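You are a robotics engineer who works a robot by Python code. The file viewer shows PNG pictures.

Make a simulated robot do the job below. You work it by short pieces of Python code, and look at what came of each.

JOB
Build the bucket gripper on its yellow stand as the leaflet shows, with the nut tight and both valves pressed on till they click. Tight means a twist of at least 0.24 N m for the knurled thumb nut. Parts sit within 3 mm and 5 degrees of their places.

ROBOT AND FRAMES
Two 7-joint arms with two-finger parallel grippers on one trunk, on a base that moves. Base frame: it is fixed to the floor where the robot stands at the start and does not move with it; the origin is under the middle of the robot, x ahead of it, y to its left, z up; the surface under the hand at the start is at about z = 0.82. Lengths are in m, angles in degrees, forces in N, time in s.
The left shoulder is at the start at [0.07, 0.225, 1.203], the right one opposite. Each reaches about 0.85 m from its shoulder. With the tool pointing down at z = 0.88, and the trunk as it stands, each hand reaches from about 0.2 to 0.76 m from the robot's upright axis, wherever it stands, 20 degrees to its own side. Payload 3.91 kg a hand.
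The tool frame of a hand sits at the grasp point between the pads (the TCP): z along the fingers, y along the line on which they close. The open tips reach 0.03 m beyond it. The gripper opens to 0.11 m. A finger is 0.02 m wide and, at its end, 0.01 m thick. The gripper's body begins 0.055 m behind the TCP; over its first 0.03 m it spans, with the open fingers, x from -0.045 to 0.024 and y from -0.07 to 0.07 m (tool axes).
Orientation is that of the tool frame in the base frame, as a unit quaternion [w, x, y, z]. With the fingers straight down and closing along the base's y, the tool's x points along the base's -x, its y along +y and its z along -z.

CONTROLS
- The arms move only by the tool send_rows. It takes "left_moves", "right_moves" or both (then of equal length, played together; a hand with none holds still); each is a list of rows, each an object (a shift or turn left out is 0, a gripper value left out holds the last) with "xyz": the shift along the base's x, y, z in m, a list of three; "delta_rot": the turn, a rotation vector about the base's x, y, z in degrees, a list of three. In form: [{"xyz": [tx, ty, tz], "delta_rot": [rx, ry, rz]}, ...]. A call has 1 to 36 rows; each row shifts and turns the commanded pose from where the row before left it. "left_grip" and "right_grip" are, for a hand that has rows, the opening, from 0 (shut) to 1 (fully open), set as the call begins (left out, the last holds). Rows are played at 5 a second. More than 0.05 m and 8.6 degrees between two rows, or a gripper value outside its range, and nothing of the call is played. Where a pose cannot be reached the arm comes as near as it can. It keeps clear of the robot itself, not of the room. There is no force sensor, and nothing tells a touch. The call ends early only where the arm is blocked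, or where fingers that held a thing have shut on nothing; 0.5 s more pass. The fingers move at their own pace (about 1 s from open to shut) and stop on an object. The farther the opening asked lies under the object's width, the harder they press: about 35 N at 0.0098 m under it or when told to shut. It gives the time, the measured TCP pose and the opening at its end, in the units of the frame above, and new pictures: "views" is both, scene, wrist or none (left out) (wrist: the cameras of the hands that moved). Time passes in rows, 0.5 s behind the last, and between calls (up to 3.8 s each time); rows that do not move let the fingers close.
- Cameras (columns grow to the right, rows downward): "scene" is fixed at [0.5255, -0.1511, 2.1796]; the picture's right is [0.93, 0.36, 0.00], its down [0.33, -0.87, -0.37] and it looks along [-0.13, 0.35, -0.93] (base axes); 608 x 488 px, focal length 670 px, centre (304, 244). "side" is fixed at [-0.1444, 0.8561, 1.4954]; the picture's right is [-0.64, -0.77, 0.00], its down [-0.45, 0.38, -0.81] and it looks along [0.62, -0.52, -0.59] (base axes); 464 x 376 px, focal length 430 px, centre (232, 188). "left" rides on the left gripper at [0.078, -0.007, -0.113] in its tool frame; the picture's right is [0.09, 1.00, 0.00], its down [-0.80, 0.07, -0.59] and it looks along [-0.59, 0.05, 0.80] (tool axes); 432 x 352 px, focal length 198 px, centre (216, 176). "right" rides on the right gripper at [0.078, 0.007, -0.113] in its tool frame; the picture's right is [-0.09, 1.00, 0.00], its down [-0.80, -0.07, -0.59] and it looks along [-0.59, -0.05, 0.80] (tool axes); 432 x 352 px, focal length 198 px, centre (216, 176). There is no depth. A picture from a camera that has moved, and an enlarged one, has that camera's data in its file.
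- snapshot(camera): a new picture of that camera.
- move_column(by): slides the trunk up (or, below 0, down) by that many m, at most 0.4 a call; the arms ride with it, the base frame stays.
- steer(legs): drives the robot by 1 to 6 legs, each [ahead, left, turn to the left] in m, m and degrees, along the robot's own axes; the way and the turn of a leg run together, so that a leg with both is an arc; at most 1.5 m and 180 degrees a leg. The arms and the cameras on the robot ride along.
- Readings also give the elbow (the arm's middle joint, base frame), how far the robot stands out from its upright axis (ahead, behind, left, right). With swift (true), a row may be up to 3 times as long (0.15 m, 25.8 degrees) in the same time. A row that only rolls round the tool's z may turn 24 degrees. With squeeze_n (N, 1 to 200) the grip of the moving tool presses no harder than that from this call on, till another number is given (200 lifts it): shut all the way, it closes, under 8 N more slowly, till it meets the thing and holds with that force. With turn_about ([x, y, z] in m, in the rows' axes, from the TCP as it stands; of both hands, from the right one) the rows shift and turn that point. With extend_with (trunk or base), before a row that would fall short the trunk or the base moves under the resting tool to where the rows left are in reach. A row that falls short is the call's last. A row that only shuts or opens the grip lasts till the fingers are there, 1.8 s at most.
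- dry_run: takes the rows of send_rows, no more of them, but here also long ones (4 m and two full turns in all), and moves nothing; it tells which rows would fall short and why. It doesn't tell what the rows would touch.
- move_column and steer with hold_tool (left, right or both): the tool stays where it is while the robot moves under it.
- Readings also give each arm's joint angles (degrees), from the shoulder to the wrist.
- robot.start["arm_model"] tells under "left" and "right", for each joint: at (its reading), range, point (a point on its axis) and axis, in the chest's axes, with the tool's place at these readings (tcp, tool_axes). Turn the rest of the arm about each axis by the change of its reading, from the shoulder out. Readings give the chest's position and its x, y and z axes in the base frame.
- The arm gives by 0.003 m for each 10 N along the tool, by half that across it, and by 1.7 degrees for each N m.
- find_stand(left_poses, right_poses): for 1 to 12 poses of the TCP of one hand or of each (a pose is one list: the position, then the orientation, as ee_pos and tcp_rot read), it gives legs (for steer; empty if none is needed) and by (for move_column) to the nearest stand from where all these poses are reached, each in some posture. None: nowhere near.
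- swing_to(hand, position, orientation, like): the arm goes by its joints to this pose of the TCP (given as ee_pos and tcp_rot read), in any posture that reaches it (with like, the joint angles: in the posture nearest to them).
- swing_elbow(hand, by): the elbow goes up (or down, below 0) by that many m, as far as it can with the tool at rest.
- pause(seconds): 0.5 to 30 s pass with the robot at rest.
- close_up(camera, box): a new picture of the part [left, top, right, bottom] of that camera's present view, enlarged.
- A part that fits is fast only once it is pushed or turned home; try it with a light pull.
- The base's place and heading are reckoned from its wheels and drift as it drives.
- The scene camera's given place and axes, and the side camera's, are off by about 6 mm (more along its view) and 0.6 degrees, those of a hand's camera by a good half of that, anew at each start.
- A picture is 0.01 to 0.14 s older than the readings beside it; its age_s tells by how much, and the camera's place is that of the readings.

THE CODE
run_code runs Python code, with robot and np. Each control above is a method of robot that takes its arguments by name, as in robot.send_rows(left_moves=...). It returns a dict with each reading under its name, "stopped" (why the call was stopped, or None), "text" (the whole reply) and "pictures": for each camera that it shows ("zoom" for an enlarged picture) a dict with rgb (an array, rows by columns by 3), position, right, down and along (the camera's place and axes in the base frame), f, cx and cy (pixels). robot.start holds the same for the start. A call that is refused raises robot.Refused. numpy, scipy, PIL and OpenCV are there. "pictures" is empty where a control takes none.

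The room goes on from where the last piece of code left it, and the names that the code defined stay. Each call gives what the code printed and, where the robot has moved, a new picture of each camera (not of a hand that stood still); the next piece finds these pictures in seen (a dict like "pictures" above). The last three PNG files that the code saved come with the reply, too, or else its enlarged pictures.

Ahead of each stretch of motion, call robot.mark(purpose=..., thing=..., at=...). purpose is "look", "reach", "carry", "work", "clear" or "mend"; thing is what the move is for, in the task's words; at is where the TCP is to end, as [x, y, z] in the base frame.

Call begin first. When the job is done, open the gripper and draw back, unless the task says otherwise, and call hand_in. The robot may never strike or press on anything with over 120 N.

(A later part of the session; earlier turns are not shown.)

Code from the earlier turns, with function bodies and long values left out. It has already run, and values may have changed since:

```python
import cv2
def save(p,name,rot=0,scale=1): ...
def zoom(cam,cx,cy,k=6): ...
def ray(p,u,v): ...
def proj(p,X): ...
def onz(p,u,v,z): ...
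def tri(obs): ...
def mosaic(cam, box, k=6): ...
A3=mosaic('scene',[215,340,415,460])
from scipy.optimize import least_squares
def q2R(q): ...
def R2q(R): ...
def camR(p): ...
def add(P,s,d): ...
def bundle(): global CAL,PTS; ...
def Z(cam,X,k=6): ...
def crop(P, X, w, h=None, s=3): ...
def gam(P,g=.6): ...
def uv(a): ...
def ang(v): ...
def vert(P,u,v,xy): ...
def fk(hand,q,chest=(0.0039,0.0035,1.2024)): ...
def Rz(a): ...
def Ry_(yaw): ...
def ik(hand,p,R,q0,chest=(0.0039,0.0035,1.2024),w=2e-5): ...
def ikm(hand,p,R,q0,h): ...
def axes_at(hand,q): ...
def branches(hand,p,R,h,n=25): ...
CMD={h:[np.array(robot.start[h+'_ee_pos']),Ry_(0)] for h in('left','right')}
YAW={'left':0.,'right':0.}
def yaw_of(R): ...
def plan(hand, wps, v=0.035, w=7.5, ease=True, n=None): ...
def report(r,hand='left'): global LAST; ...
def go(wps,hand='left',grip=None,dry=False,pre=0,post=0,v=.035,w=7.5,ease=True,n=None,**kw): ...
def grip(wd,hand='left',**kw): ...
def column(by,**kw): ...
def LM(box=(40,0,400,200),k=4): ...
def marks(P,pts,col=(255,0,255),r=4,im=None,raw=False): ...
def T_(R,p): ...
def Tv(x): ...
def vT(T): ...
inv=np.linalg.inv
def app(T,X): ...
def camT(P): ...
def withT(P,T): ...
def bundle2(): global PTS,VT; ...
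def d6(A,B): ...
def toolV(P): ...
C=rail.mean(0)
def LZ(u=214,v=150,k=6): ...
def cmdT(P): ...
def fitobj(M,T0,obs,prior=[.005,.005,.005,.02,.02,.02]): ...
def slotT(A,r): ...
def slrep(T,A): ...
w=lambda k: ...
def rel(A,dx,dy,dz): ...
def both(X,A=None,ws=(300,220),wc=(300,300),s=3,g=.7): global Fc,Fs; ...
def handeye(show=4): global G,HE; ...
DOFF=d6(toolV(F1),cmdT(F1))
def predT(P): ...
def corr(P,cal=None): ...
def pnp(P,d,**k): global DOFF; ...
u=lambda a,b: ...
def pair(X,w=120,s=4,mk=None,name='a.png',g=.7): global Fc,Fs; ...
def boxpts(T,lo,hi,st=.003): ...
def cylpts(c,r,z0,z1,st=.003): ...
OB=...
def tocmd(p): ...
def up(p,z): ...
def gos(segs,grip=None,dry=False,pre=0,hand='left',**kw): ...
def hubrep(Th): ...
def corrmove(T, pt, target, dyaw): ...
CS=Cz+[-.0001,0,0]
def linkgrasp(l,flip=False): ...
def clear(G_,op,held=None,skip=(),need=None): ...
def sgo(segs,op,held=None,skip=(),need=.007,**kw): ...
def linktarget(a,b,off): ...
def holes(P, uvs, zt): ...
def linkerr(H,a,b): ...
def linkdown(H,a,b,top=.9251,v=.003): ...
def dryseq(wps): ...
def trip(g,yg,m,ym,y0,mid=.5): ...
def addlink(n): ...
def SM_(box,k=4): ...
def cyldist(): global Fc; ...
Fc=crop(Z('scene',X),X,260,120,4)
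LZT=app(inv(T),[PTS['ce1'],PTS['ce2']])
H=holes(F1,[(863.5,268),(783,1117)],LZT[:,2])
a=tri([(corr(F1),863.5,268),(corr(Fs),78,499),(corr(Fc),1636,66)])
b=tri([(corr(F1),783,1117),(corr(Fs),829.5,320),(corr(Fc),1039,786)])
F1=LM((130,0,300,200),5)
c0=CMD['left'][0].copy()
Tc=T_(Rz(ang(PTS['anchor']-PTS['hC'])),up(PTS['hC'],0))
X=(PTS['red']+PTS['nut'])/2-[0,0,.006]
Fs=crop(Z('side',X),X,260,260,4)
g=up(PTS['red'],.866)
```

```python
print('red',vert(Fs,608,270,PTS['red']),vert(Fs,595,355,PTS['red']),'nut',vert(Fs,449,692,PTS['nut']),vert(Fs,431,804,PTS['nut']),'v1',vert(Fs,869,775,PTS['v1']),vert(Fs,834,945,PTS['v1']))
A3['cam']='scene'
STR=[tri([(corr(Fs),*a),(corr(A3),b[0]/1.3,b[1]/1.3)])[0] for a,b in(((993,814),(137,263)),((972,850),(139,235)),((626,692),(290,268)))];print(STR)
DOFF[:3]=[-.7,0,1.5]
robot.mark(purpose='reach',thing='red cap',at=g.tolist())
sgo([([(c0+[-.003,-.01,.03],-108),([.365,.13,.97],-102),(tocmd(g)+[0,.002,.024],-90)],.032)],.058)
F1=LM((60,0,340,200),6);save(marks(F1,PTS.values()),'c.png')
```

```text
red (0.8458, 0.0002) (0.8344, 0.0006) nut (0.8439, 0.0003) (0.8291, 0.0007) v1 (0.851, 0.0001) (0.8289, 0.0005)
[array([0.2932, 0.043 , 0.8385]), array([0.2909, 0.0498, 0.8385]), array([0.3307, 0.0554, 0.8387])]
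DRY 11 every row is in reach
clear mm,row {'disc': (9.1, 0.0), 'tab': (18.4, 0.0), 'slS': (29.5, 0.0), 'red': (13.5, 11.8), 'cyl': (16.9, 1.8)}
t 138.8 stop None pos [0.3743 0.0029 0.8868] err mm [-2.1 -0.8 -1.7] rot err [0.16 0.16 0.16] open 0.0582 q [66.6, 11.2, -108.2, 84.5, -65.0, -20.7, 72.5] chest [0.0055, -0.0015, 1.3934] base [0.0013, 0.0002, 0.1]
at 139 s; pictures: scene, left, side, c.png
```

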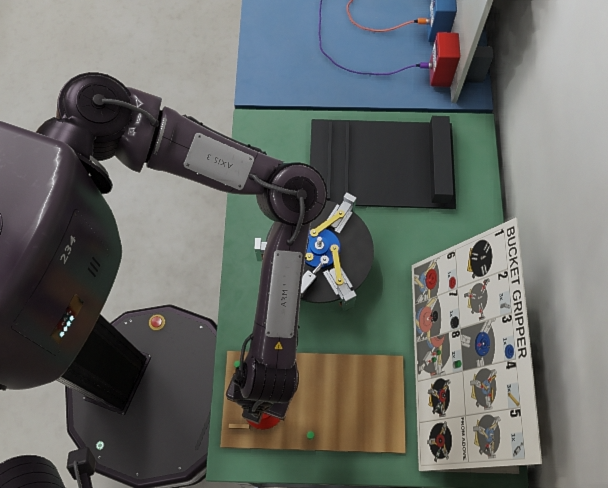

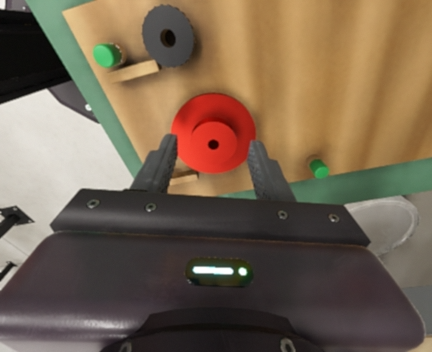

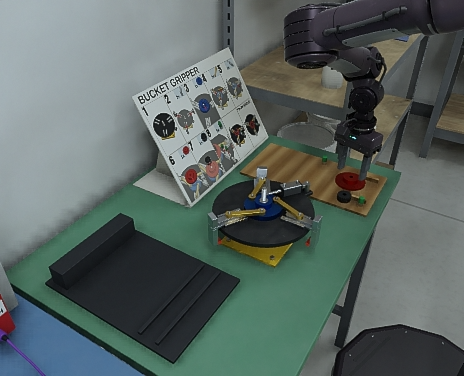

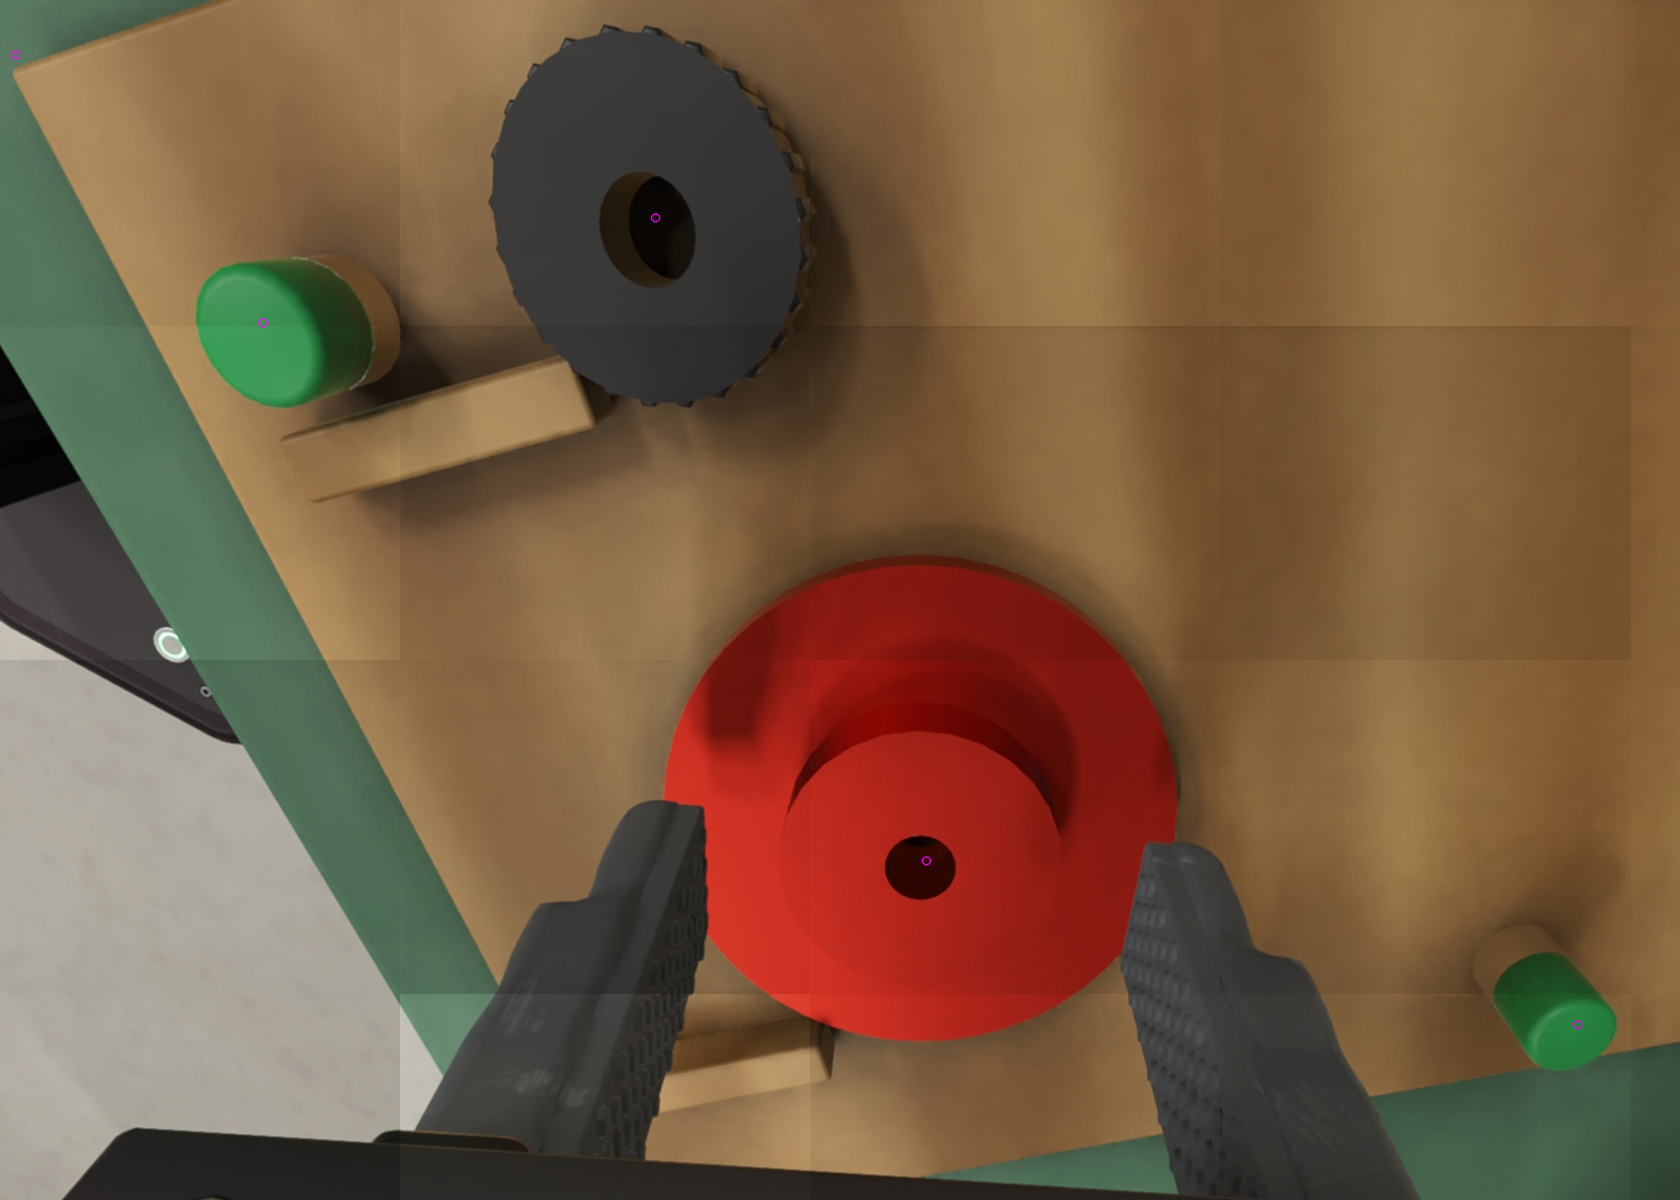

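```python
T=pnp(F1,dict(red=(920.5,868),nut=(647.5,230.5),v1=(258,336),v2=(1573,1034),b1=(12,72)))
sgo([([(tocmd(g)+[0,0,.013],-90),(tocmd(g),-90)],.009)],.058,skip=('red',))
grip(0)
F2=LM((60,0,340,200),6);save(marks(F2,PTS.values()),'b.png',0,.6)
assert .038<LAST['left_opening']<.043
c0=CMD['left'][0].copy();OB.pop('red')
heldR=cylpts([0,0],.04,.031,.0378,.004)
t=up(CS,1.003)
robot.mark(purpose='carry',thing='red cap',at=up(t,.9675).tolist())
sgo([([(c0+[0,.012,.05],-88),([.378,.15,1.0],-76),(tocmd(t)+[0,-.02,.009],-61),(tocmd(t),-60)],.028)],.042,heldR,need=.005)
F1=LM((70,30,360,200),6);save(marks(F1,PTS.values()),'c.png')
pair(up(C,.972),280,3,mk=[PTS['stud']])
```

```text
pnp res [ 0.2  1.2  0.3  0.6 -0.9  0.5 -0.2 -1.5  0.6 -1.4]
tool [0.3761 0.0048 0.8885] vis-cmd [-0.35  1.11 -0.03  0.15  0.32  0.03] vis-camread [ 2.07  1.27 -0.09  0.11  0.03 -0.11] vis-read [ 1.8   1.89  1.67 -0.01  0.16 -0.14]
DRY 4 every row is in reach
clear mm,row {}
t 139.9 stop None pos [0.3746 0.0006 0.8668] err mm [-1.5  0.   0.8] rot err [0.16 0.16 0.16] open 0.0582 q [65.1, 9.4, -110.3, 80.3, -61.9, -20.3, 70.5] chest [0.0043, -0.0015, 1.3936] base [0.0013, 0.0002, 0.1]
t 141.2 stop None pos [0.3746 0.0008 0.8668] err mm [-1.5  0.2  0.8] rot err [-0.08  0.24 -0.  ] open 0.0404 q [65.1, 9.7, -110.2, 80.6, -61.6, -20.3, 70.3] chest [0.0044, -0.0016, 1.3936] base [0.0013, 0.0002, 0.1]
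DRY 16 every row is in reach
clear mm,row {'stud': (3.5, 16.8), 'nut': (23.4, 1.6), 'cyl': (26.9, 10.0)}
t 145.6 stop None pos [0.3728 0.3263 1.0028] err mm [-1.2 -1.4 -0.2] rot err [ 0.26 -0.02 -0.16] open 0.0404 q [82.6, 73.0, -107.1, 114.2, -68.6, -11.8, 69.3] chest [0.0051, 0.0003, 1.3933] base [0.0013, 0.0002, 0.1]
at 146 s; pictures: scene, left, side, b.png, c.png, a.png
```

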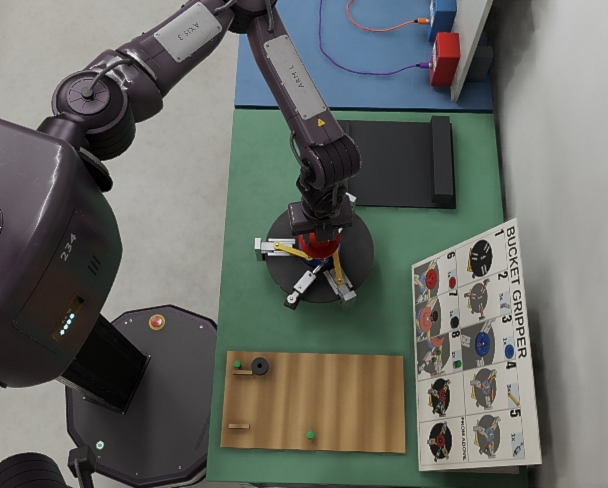

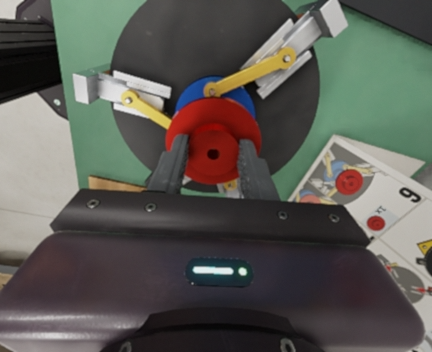

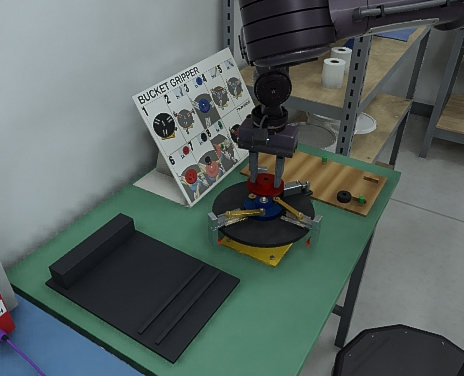

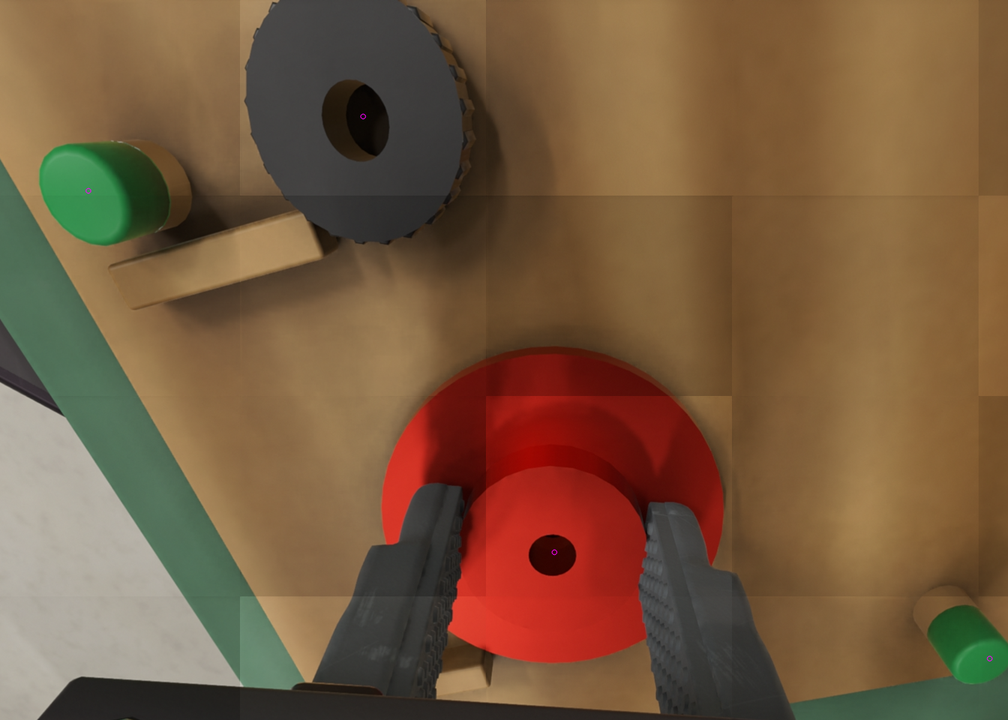

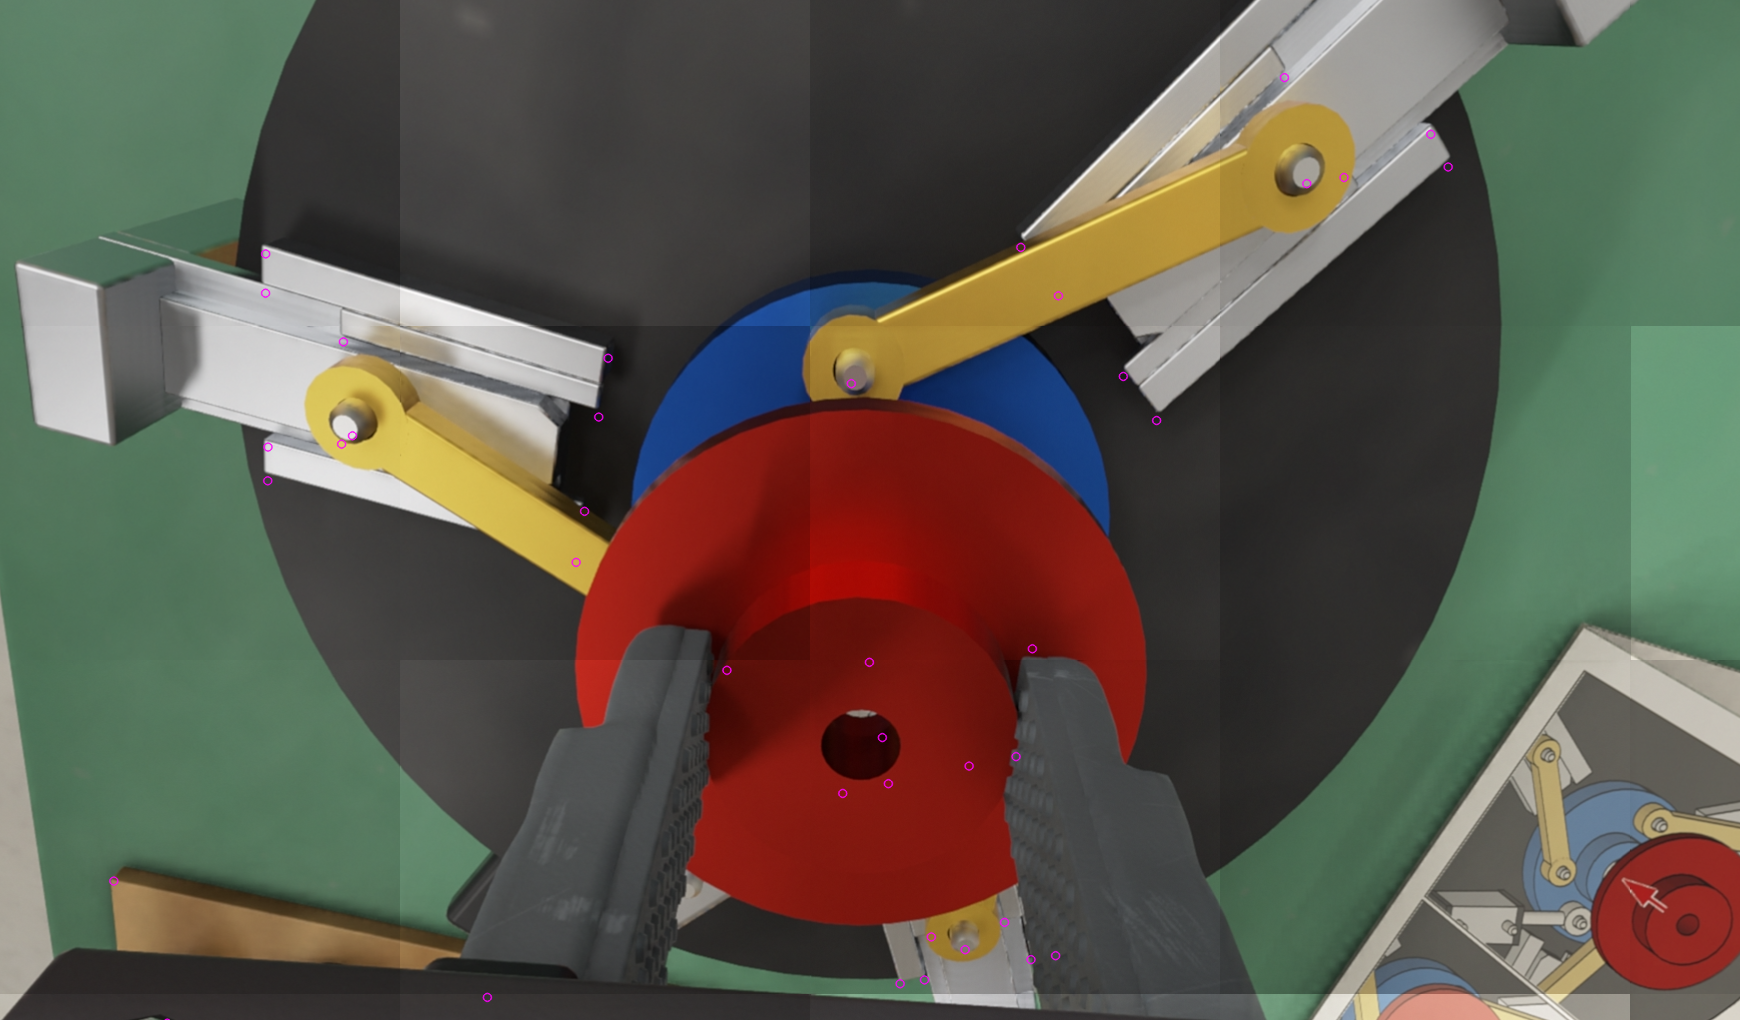

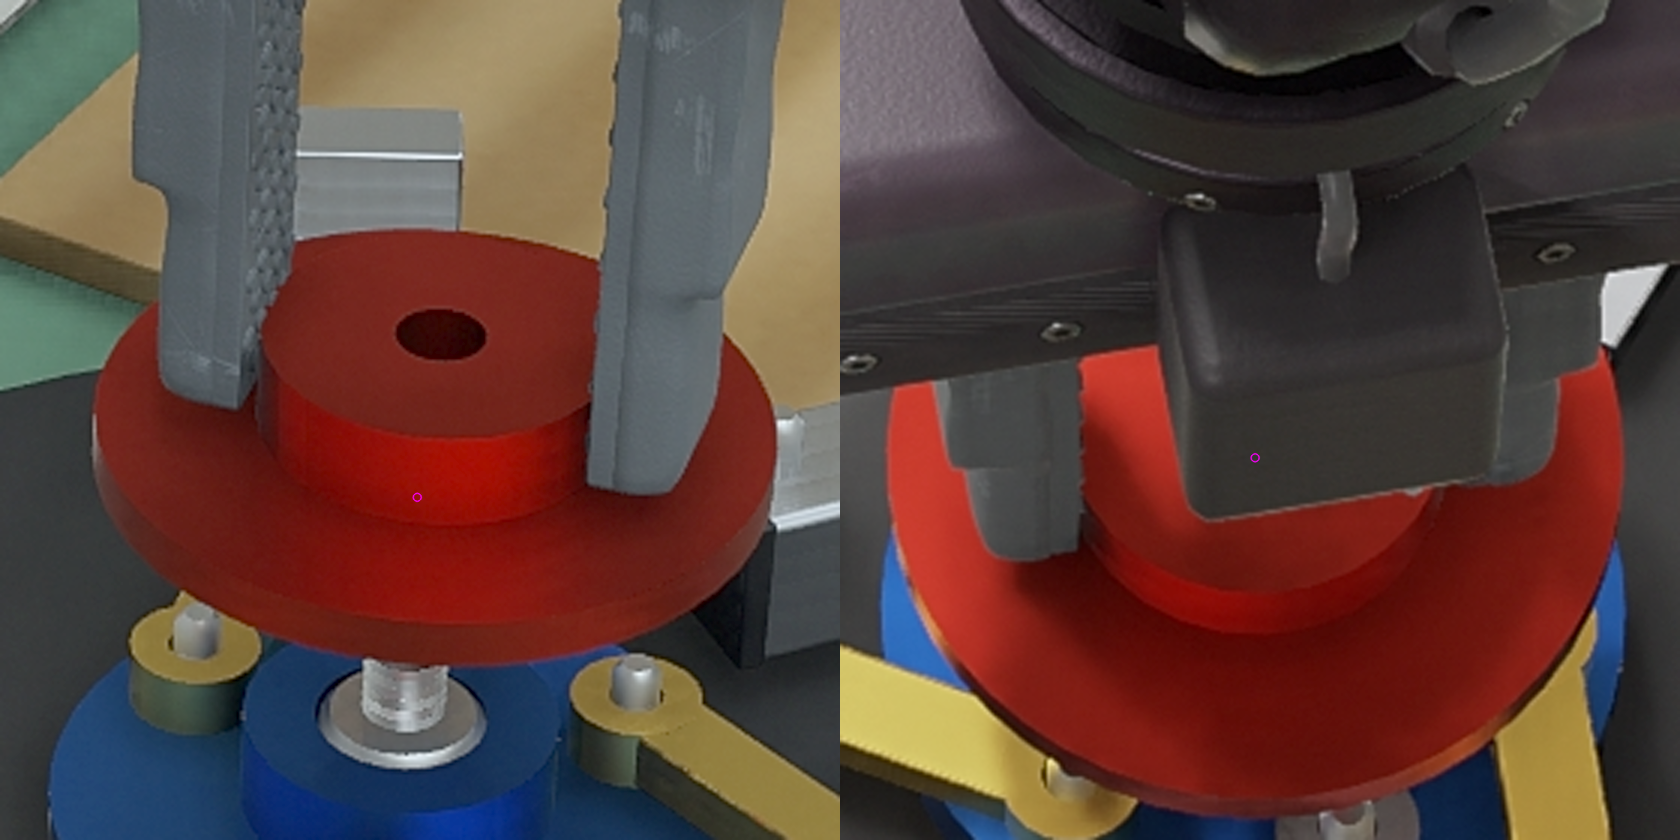

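```python
d0=DOFF.copy();T2=pnp(F2,dict(nut=(355.5,121),v1=(85,195),v2=(983,662),red=(552.5,555.5)),s=.6,he=False);zr=app(inv(T2),PTS['red']);print(zr);DOFF=d0
T=pnp(F1,dict(Wp_oo=(262,245),Wp_io=(606,348),Wp_li=(597,407),Wm_oo=(264,472),Wm_oi=(264,438),Na_io=(1021,237),Nb_li=(1124,368),Nb_io=(1158,412),Nb_oo=(1449,156),Nb_oi=(1430,124)))
h1=holes(F1,[(861,745.5)],[zr[2]])[0];h2=tri([(corr(F1),861,745.5),(corr(Fs),441,334.5)])
print((h1-CS)*1000,(h2[0]-CS)*1000,h2[1])
def circ(c,r,n=48,R=np.eye(3)): a=np.linspace(0,2*np.pi,n,endpoint=False);return c+np.stack([r*np.cos(a),r*np.sin(a),0*a],1)@R.T
from scipy.ndimage import map_coordinates,gaussian_filter
def edgepts(P,X,c,chan,rng_=10,thr=.02,off=0):
    I=gaussian_filter(chan(P['rgb'].astype(float)),1);U=proj(corr(P),X)-[off,0];uc=proj(corr(P),c)-[off,0];out=[]
    tg=np.roll(U,-1,0)-np.roll(U,1,0);N=np.stack([tg[:,1],-tg[:,0]],1);N/=np.linalg.norm(N,axis=1)[:,None];N*=np.sign(((U-uc)*N).sum(1))[:,None]
    s=np.arange(-rng_,rng_+.01,.25)
    for u_,n_ in zip(U,N):
        q=u_+s[:,None]*n_
        if (q<2).any() or (q[:,0]>I.shape[1]-2).any() or (q[:,1]>I.shape[0]-2).any(): continue
        g_=-np.gradient(map_coordinates(I,[q[:,1]-.5,q[:,0]-.5],order=1),.25);k=g_.argmax()
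        if g_[k]>thr and 8<k<len(s)-9:
            w_=np.clip(g_-.5*g_[k],0,None)*(np.abs(s-s[k])<4);out.append(u_+n_*(w_@s/w_.sum())+[off,0])
    return np.array(out)
def fitcirc(obs,c0,r0):
    def f(x):
        n=np.array([x[4],x[5],1.]);r=[]
        for P,U in obs:
            Q=corr(P);D=Q['along']+np.outer((U[:,0]-Q['cx'])/Q['f'],Q['right'])+np.outer((U[:,1]-Q['cy'])/Q['f'],Q['down'])
            X=Q['position']+D*(((x[:3]-Q['position'])@n)/(D@n))[:,None];r.append((np.linalg.norm(X-x[:3],axis=1)-x[3])/.00015)
        return np.concatenate(r+[x[4:]/.02])
    s=least_squares(f,list(c0)+[r0,0,0],loss='cauchy',x_scale=.001);print('n',[len(o[1]) for o in obs],'med',np.median(np.abs(s.fun)).round(2),'r',s.x[3].round(4),'tilt',np.degrees(s.x[4:]).round(2));return s.x
redn=lambda I:(I[...,0]-I[...,1]*1.6)/(I.sum(-1)+30)
c=h1-[0,0,.012]
e1=edgepts(F1,circ(c,.04,90),c,redn,8);e1=e1[e1[:,1]>620]
e2=edgepts(Fs,circ(c,.04,90),c,redn,10,.01);e2=e2[e2[:,1]<390]
e3=edgepts(Fc,circ(c,.04,90),c,redn,10,.01,off=840);e3=e3[e3[:,1]<470]
x=fitcirc([(F1,np.vstack([e1,[(861,410),(760,425),(980,432)]])),(Fs,np.vstack([e2,[(463,624),(300,597),(650,595)]])),(Fc,np.vstack([e3,[(1250,797)]]))],c,.04);print((x[:3]-CS)*1000)
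```

```text
pnp res [ 4.3  1.  -1.3  0.1  1.2 -0.5 -4.8 -1. ]
tool [0.3768 0.0023 0.8674] vis-cmd [ 0.67  1.69  1.37 -0.03  0.3   0.11] vis-camread [ 1.54  1.24 -0.44  0.13  0.    0.05] vis-read [2.16 1.47 0.59 0.05 0.06 0.11]
[-0.0006 -0.0009  0.0214]
pnp res [ 0.  -1.7  0.2  0.7 -0.2  1.1  0.2  0.3  0.5  0.2 -0.5  0.2 -0.7 -0.7 -1.4 -0.3  0.1  0.5  1.7 -0.4]
tool [0.3741 0.3263 1.0043] vis-cmd [ 0.1  -1.42  1.23  0.21  0.04 -0.09] vis-camread [ 2.53 -0.03 -0.88  0.2  -0.11  0.1 ] vis-read [ 1.31 -0.02  1.45 -0.05  0.05  0.07]
[  0.5213  -3.1046 982.8856] [  0.7547  -3.3894 982.2245] [np.float64(3.179978639826722e-05), np.float64(3.179978639842582e-05)]
n [38, 29, 11] med 0.64 r 0.0401 tilt [-0.14 -0.09]
[  0.9713  -3.6207 969.5111]
at 146 s; pictures: none, as the robot has not moved
```

```python
hcap=h2[0]+[.00005,-.00005,0];capT=app(inv(T),hcap)
p,y=corrmove(T,hcap,up(CS,hcap[2]-.002),0)
go([(p,y)],n=2)
F1=LM((100,30,330,170),6);save(marks(F1,PTS.values()),'c.png')
X=up(CS,hcap[2]-.002);Fs=crop(Z('side',X),X,100,80,4);save(marks(gam(Fs),[X]),'a.png')
```

```text
t 146.6 stop None pos [0.3713 0.3298 1.0009] err mm [-1.9 -1.3 -0.1] rot err [ 0.  0. -0.] open 0.0404 q [82.4, 73.5, -107.2, 114.0, -68.2, -11.8, 68.5] chest [0.005, 0.0003, 1.3933] base [0.0013, 0.0002, 0.1]
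at 147 s; pictures: scene, left, side, c.png, a.png
```

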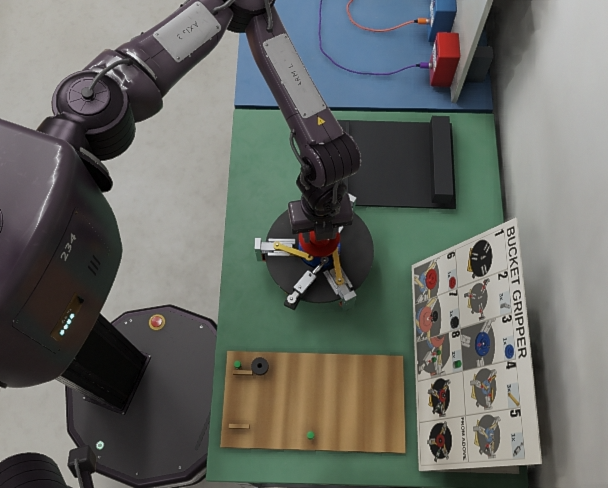

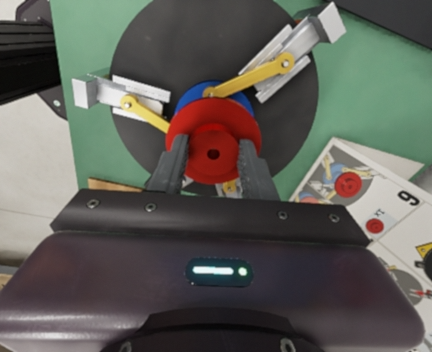

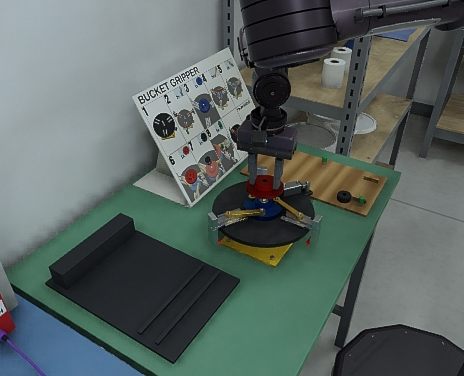

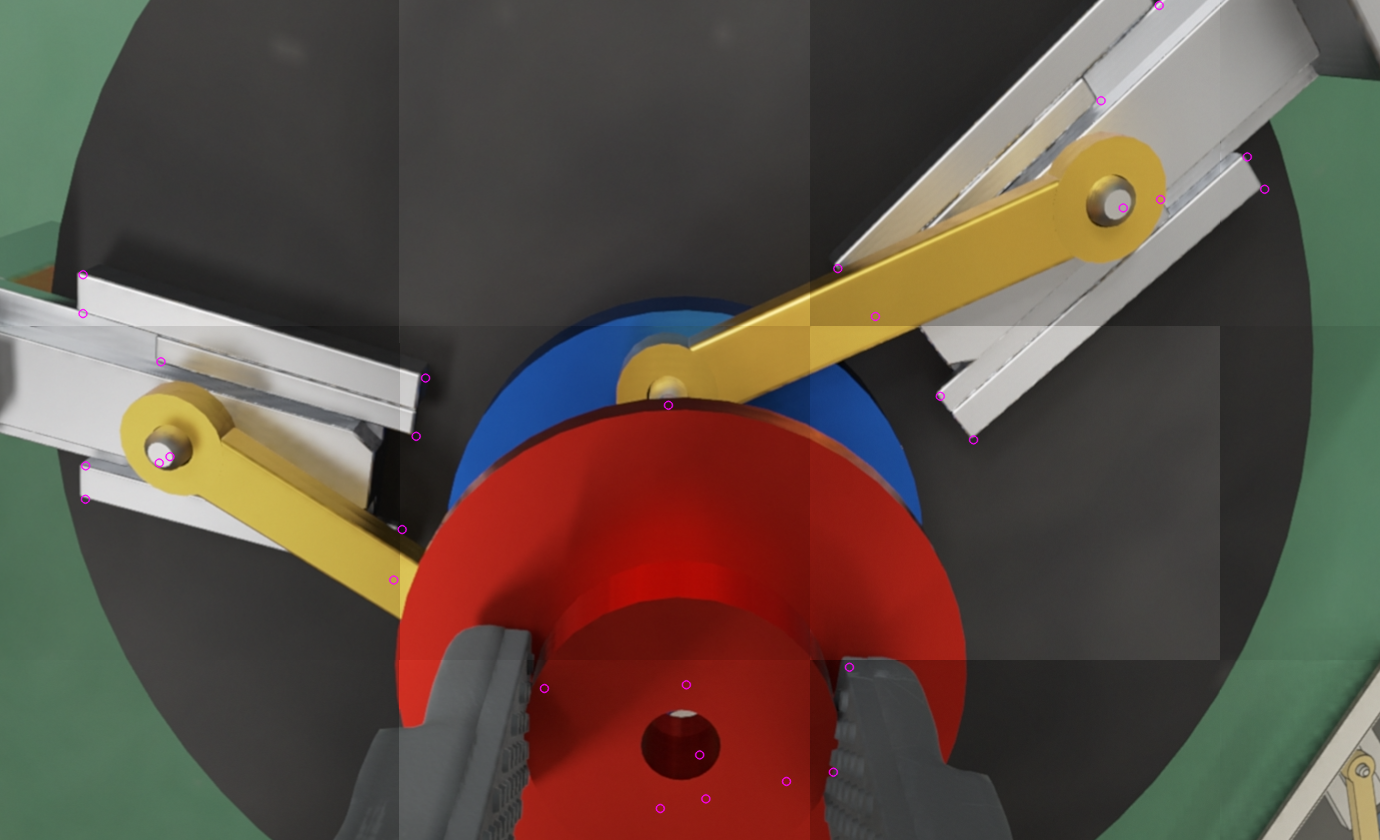

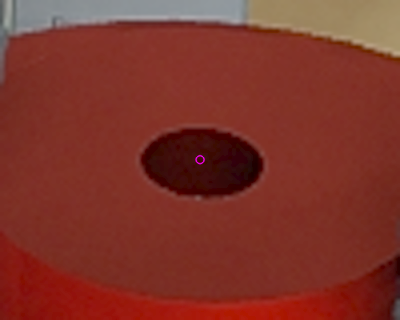

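```python
T=pnp(F1,dict(Wp_oo=(77,273),Wp_io=(420,375),Wp_li=(411,433),Wm_oo=(80,497),Wm_oi=(80,463),Na_io=(834,266),Nb_li=(937,396),Nb_io=(971,439),Nb_oo=(1261,188),Nb_oi=(1243,155)),he=False)
hcap=app(T,capT);print((hcap-CS)*1000,(tri([(corr(F1),681,745.5),(corr(Fs),202,162.5)])[0]-CS)*1000)
assert np.linalg.norm((hcap-CS)[:2])<.001
p,y=corrmove(T,hcap,up(CS,hcap[2]),0)
go([(p+[0,0,-.001],y),(p+[0,0,-.010],y)],v=.003)
def darkc(P,u,v,r=60,q=.5):
    I=P['rgb'].astype(float).sum(-1);l,t_=int(u-r),int(v-r);S=I[t_:t_+2*r,l:l+2*r];m=(S<S.min()+q*(np.median(S)-S.min())).astype(np.uint8)
    cs=max(cv2.findContours(m,cv2.RETR_EXTERNAL,cv2.CHAIN_APPROX_NONE)[0],key=cv2.contourArea);M=cv2.moments(cv2.convexHull(cs));return np.array([l+M['m10']/M['m00']+.5,t_+M['m01']/M['m00']+.5])
X=up(CS,hcap[2]-.010);Fs=crop(Z('side',X),X,100,80,4);q=darkc(Fs,200,160,90);print(q,proj(corr(Fs),X))
if np.linalg.norm(q-proj(corr(Fs),X))<20:
    go([(p+[0,0,.9474-hcap[2]-.0005],y)],v=.005)
pair(up(C,.94),280,3,mk=[up(CS,.9474)])
```

```text
pnp res [ 0.1 -1.3  0.6  0.8  0.4  1.2 -0.2 -0.1  0.   0.4 -0.3  0.6 -0.6 -1.2 -1.3 -0.5  0.2 -0.3  0.8  0.2]
tool [0.3728 0.3302 1.0022] vis-cmd [-0.41 -0.93  1.18  0.05  0.01 -0.02] vis-camread [ 3.27  0.43 -0.55  0.13 -0.09  0.11] vis-read [ 1.5   0.4   1.31  0.05  0.01 -0.02]
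[ -0.495    0.424  980.1833] [ -0.7255   0.571  980.5634]
t 147.8 stop None pos [0.3738 0.3302 0.9926] err mm [ 0.1 -0.5  1.6] rot err [ 0.16  0.04 -0.  ] open 0.0404 q [81.2, 72.7, -107.6, 112.8, -66.7, -12.3, 68.0] chest [0.0051, 0.0004, 1.3933] base [0.0013, 0.0002, 0.1]
[193.1888 148.7742] [199.3304 159.3492]
t 149.5 stop None pos [0.3721 0.3304 0.9682] err mm [-1.6 -0.3  0.5] rot err [ 0.06  0.1  -0.  ] open 0.0405 q [78.2, 71.0, -108.6, 110.0, -62.9, -13.5, 66.3] chest [0.0049, 0.0002, 1.3934] base [0.0013, 0.0002, 0.1]
at 149 s; pictures: scene, left, side, a.png
```

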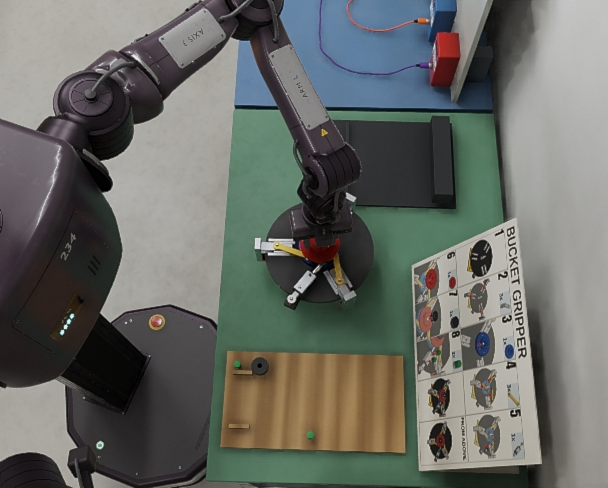

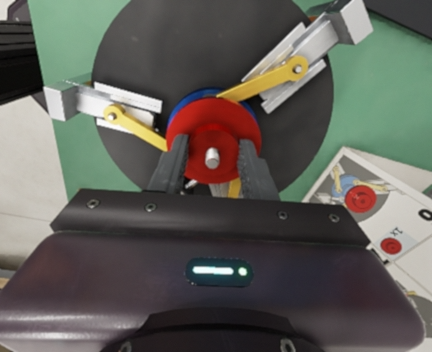

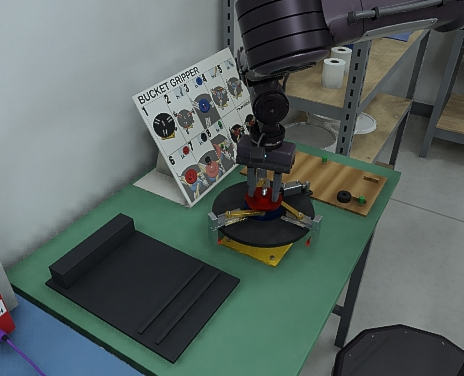

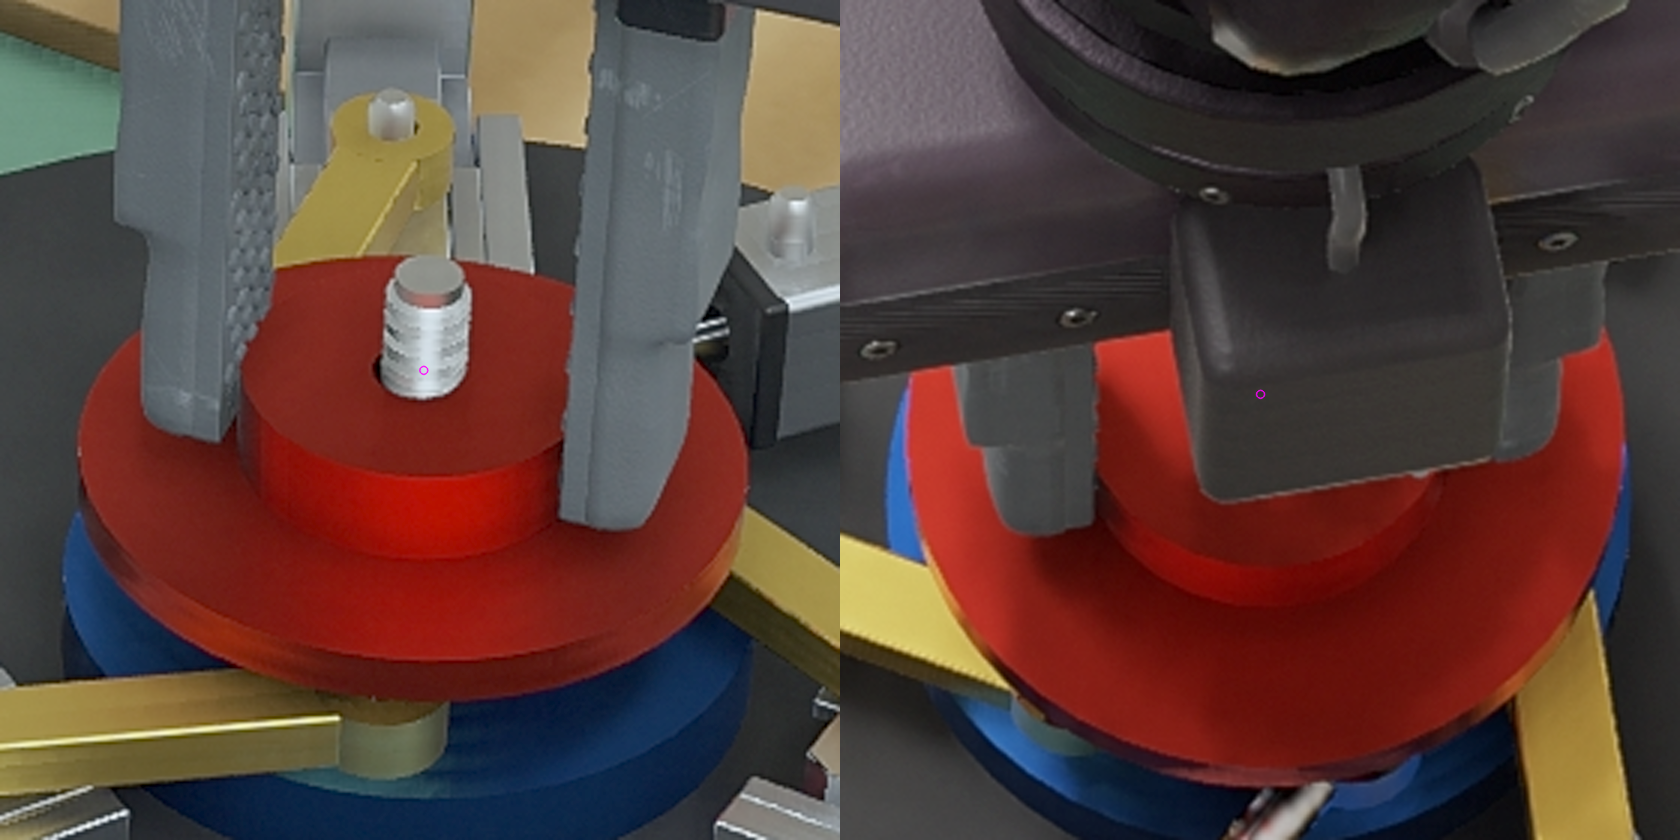

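```python
c0=CMD['left'][0].copy();PTS.pop('red')
robot.mark(purpose='clear',thing='red cap',at=(c0+[0,0,.03]).tolist())
grip(.05)
OB['cap']=np.vstack([cylpts(C,.04,.9297,.9354),cylpts(C,.021,.935,.9474)])
OB['strip']=boxpts(T_(Rz(18.5),up(STR[0],0)),[0,0,.828],[.04,.008,.8387])
g=up(PTS['nut'],.8615)
robot.mark(purpose='reach',thing='knurled thumb nut',at=g.tolist())
DOFF[:3]=[0,.8,1]
sgo([([(c0+.006*uv(-60)+[0,0,.024],-60),(c0+.05*uv(-75)+[0,0,.03],-64),([.35,.13,.975],-100),(tocmd(g)+[0,.002,.026],-110)],.032)],.05)
F1=LM((60,0,380,200),5);save(marks(F1,PTS.values()),'c.png')
```

```text
t 150.2 stop None pos [0.3723 0.3303 0.9685] err mm [-1.4 -0.4  0.8] rot err [ 0.06  0.1  -0.  ] open 0.0505 q [78.2, 70.9, -108.6, 110.0, -63.0, -13.4, 66.4] chest [0.0049, 0.0002, 1.3934] base [0.0013, 0.0002, 0.1]
DRY 13 every row is in reach
clear mm,row {'stud': (16.4, 0.0), 'slW': (28.1, 0.0), 'hub': (9.1, 0.0), 'nut': (14.9, 13.8), 'v1': (13.3, 13.8), 'lS': (14.0, 0.0), 'lN': (28.3, 0.0), 'lW': (13.7, 0.0), 'cyl': (26.3, 0.0), 'cap': (2.7, 0.8), 'strip': (26.4, 13.8)}
t 153.9 stop None pos [0.3387 0.0752 0.8873] err mm [-0.4 -2.1  0.8] rot err [-0.07  0.09  0.37] open 0.0505 q [69.7, 24.4, -115.2, 99.8, -59.2, -23.7, 53.3] chest [0.0048, -0.0004, 1.3935] base [0.0013, 0.0002, 0.1]
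at 154 s; pictures: scene, left, side, c.png
```

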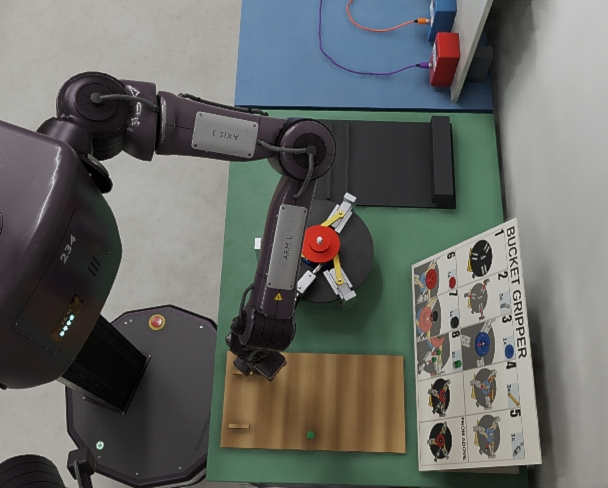

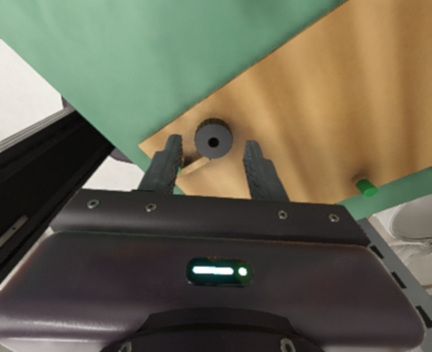

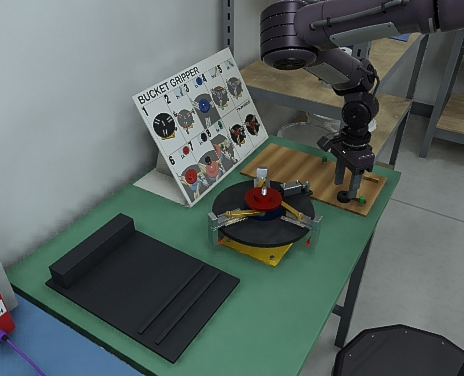

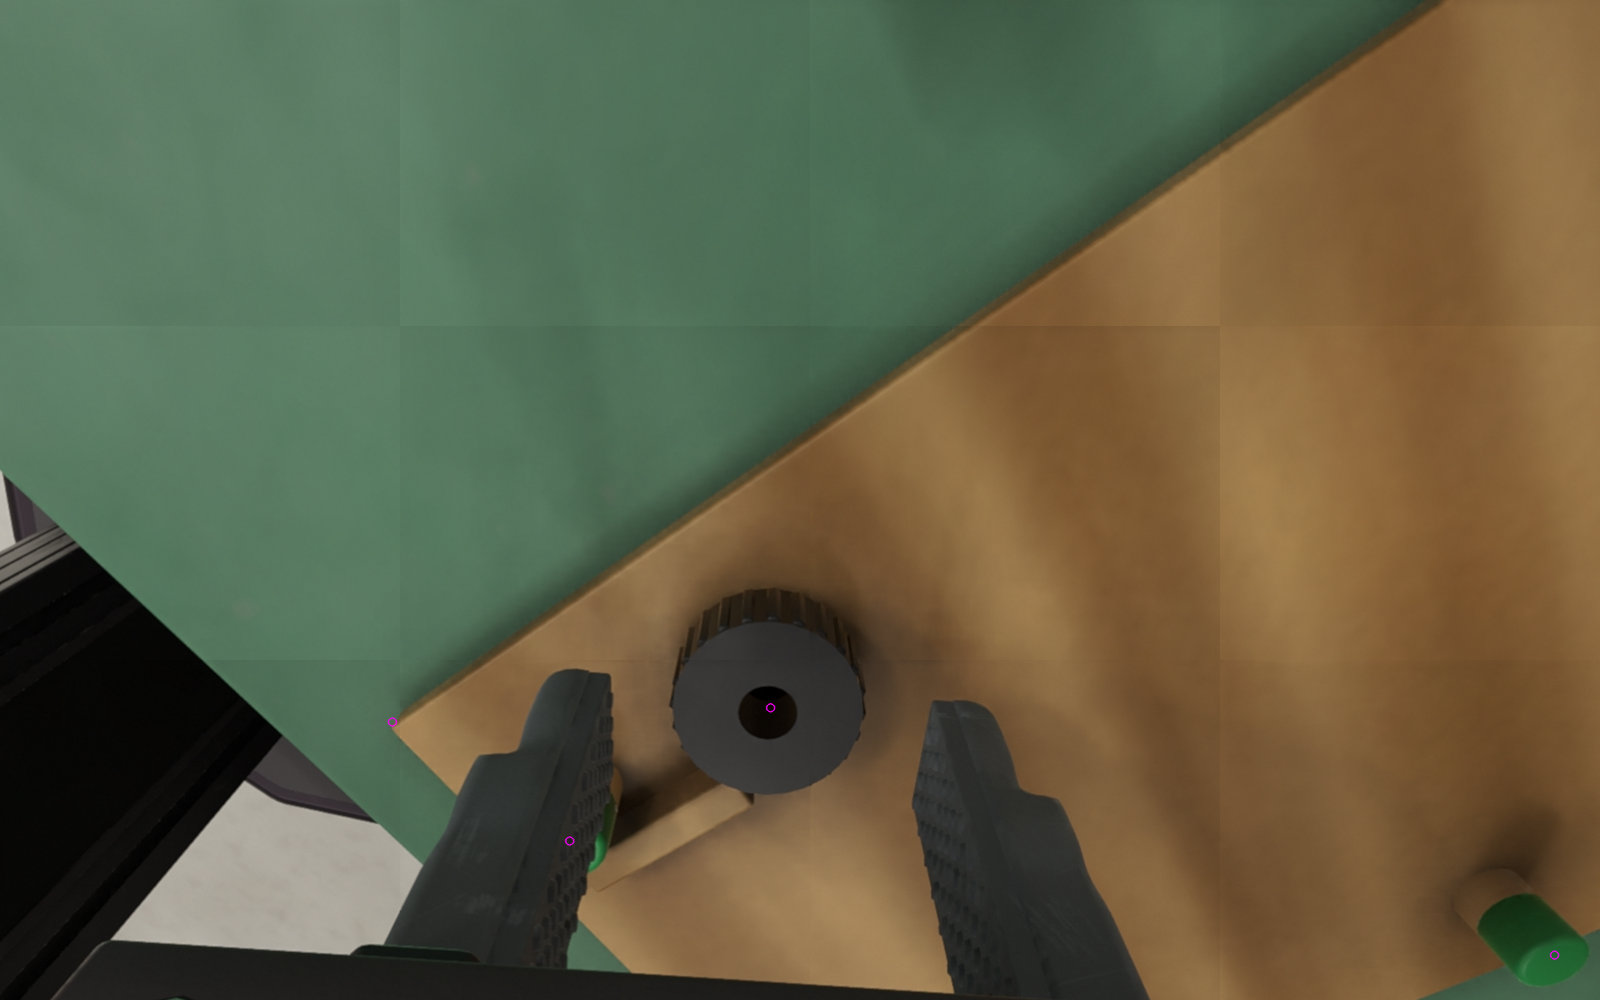

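```python
T=pnp(F1,dict(nut=(768,713),b1=(392,727),v2=(1553,958)),he=False)
sgo([([(tocmd(g)+[0,0,.017],-110),(tocmd(g),-110)],.008)],.046,skip=('nut',),grip=.046,need=.004)
grip(0,squeeze_n=20)
F2=LM((60,60,400,200),5);save(marks(F2,PTS.values()),'c.png')
c0=CMD['left'][0].copy();OB.pop('nut')
heldN=cylpts([0,0],.0175,.017,.033,.004)
t=up(CS,.9975)
for yt in(40,30):
    segs=[([(c0+[0,.008,.035],-100),([.355,.19,1.0],-25),(tocmd(t)+[0,-.015,.008],yt-10),(tocmd(t),yt)],.03,8.4)]
    G_=gos(segs,dry=True);clear(G_,.034,heldN)
    print(dryseq([(q[:3],q[3]) for q in G_[2::2]]+[(up(t,.99),yt)]+[(up(t,.99),yt-a) for a in range(30,331,30)]))
```

```text
pnp res [ 0.6 -0.2 -0.4  0.  -0.2  0.2]
tool [0.3397 0.0777 0.8877] vis-cmd [ 0.63  0.37  1.23 -0.01  0.05  0.09] vis-camread [ 1.87  1.08  0.03  0.06 -0.06 -0.22] vis-read [ 1.    2.48  0.43  0.05 -0.04 -0.28]
DRY 5 every row is in reach
clear mm,row {'v1': (9.3, 5.8), 'strip': (15.4, 5.6)}
t 155.2 stop None pos [0.3364 0.0753 0.8612] err mm [-2.  -0.4  0.9] rot err [0.03 0.16 0.21] open 0.0464 q [67.0, 22.8, -116.3, 95.4, -56.1, -24.3, 50.5] chest [0.0048, -0.0005, 1.3935] base [0.0013, 0.0002, 0.1]
t 157.1 stop None pos [0.3358 0.0752 0.8613] err mm [-2.6 -0.5  1. ] rot err [ 0.07 -0.09  0.21] open 0.0328 q [66.9, 22.9, -116.3, 95.6, -56.2, -24.6, 50.6] chest [0.0051, -0.0005, 1.3935] base [0.0013, 0.0002, 0.1]
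DRY 20 every row is in reach
clear mm,row {'stud': (2.8, 20.8), 'v1': (9.4, 0.0), 'cyl': (30.0, 12.8), 'cap': (17.1, 20.8), 'strip': (0.7, 0.8)}
every row is in reach
DRY 19 every row is in reach
clear mm,row {'stud': (2.8, 19.8), 'v1': (9.4, 0.0), 'cap': (17.1, 19.8), 'strip': (0.7, 0.8)}
every row is in reach
at 157 s; pictures: scene, left, side, c.png
```

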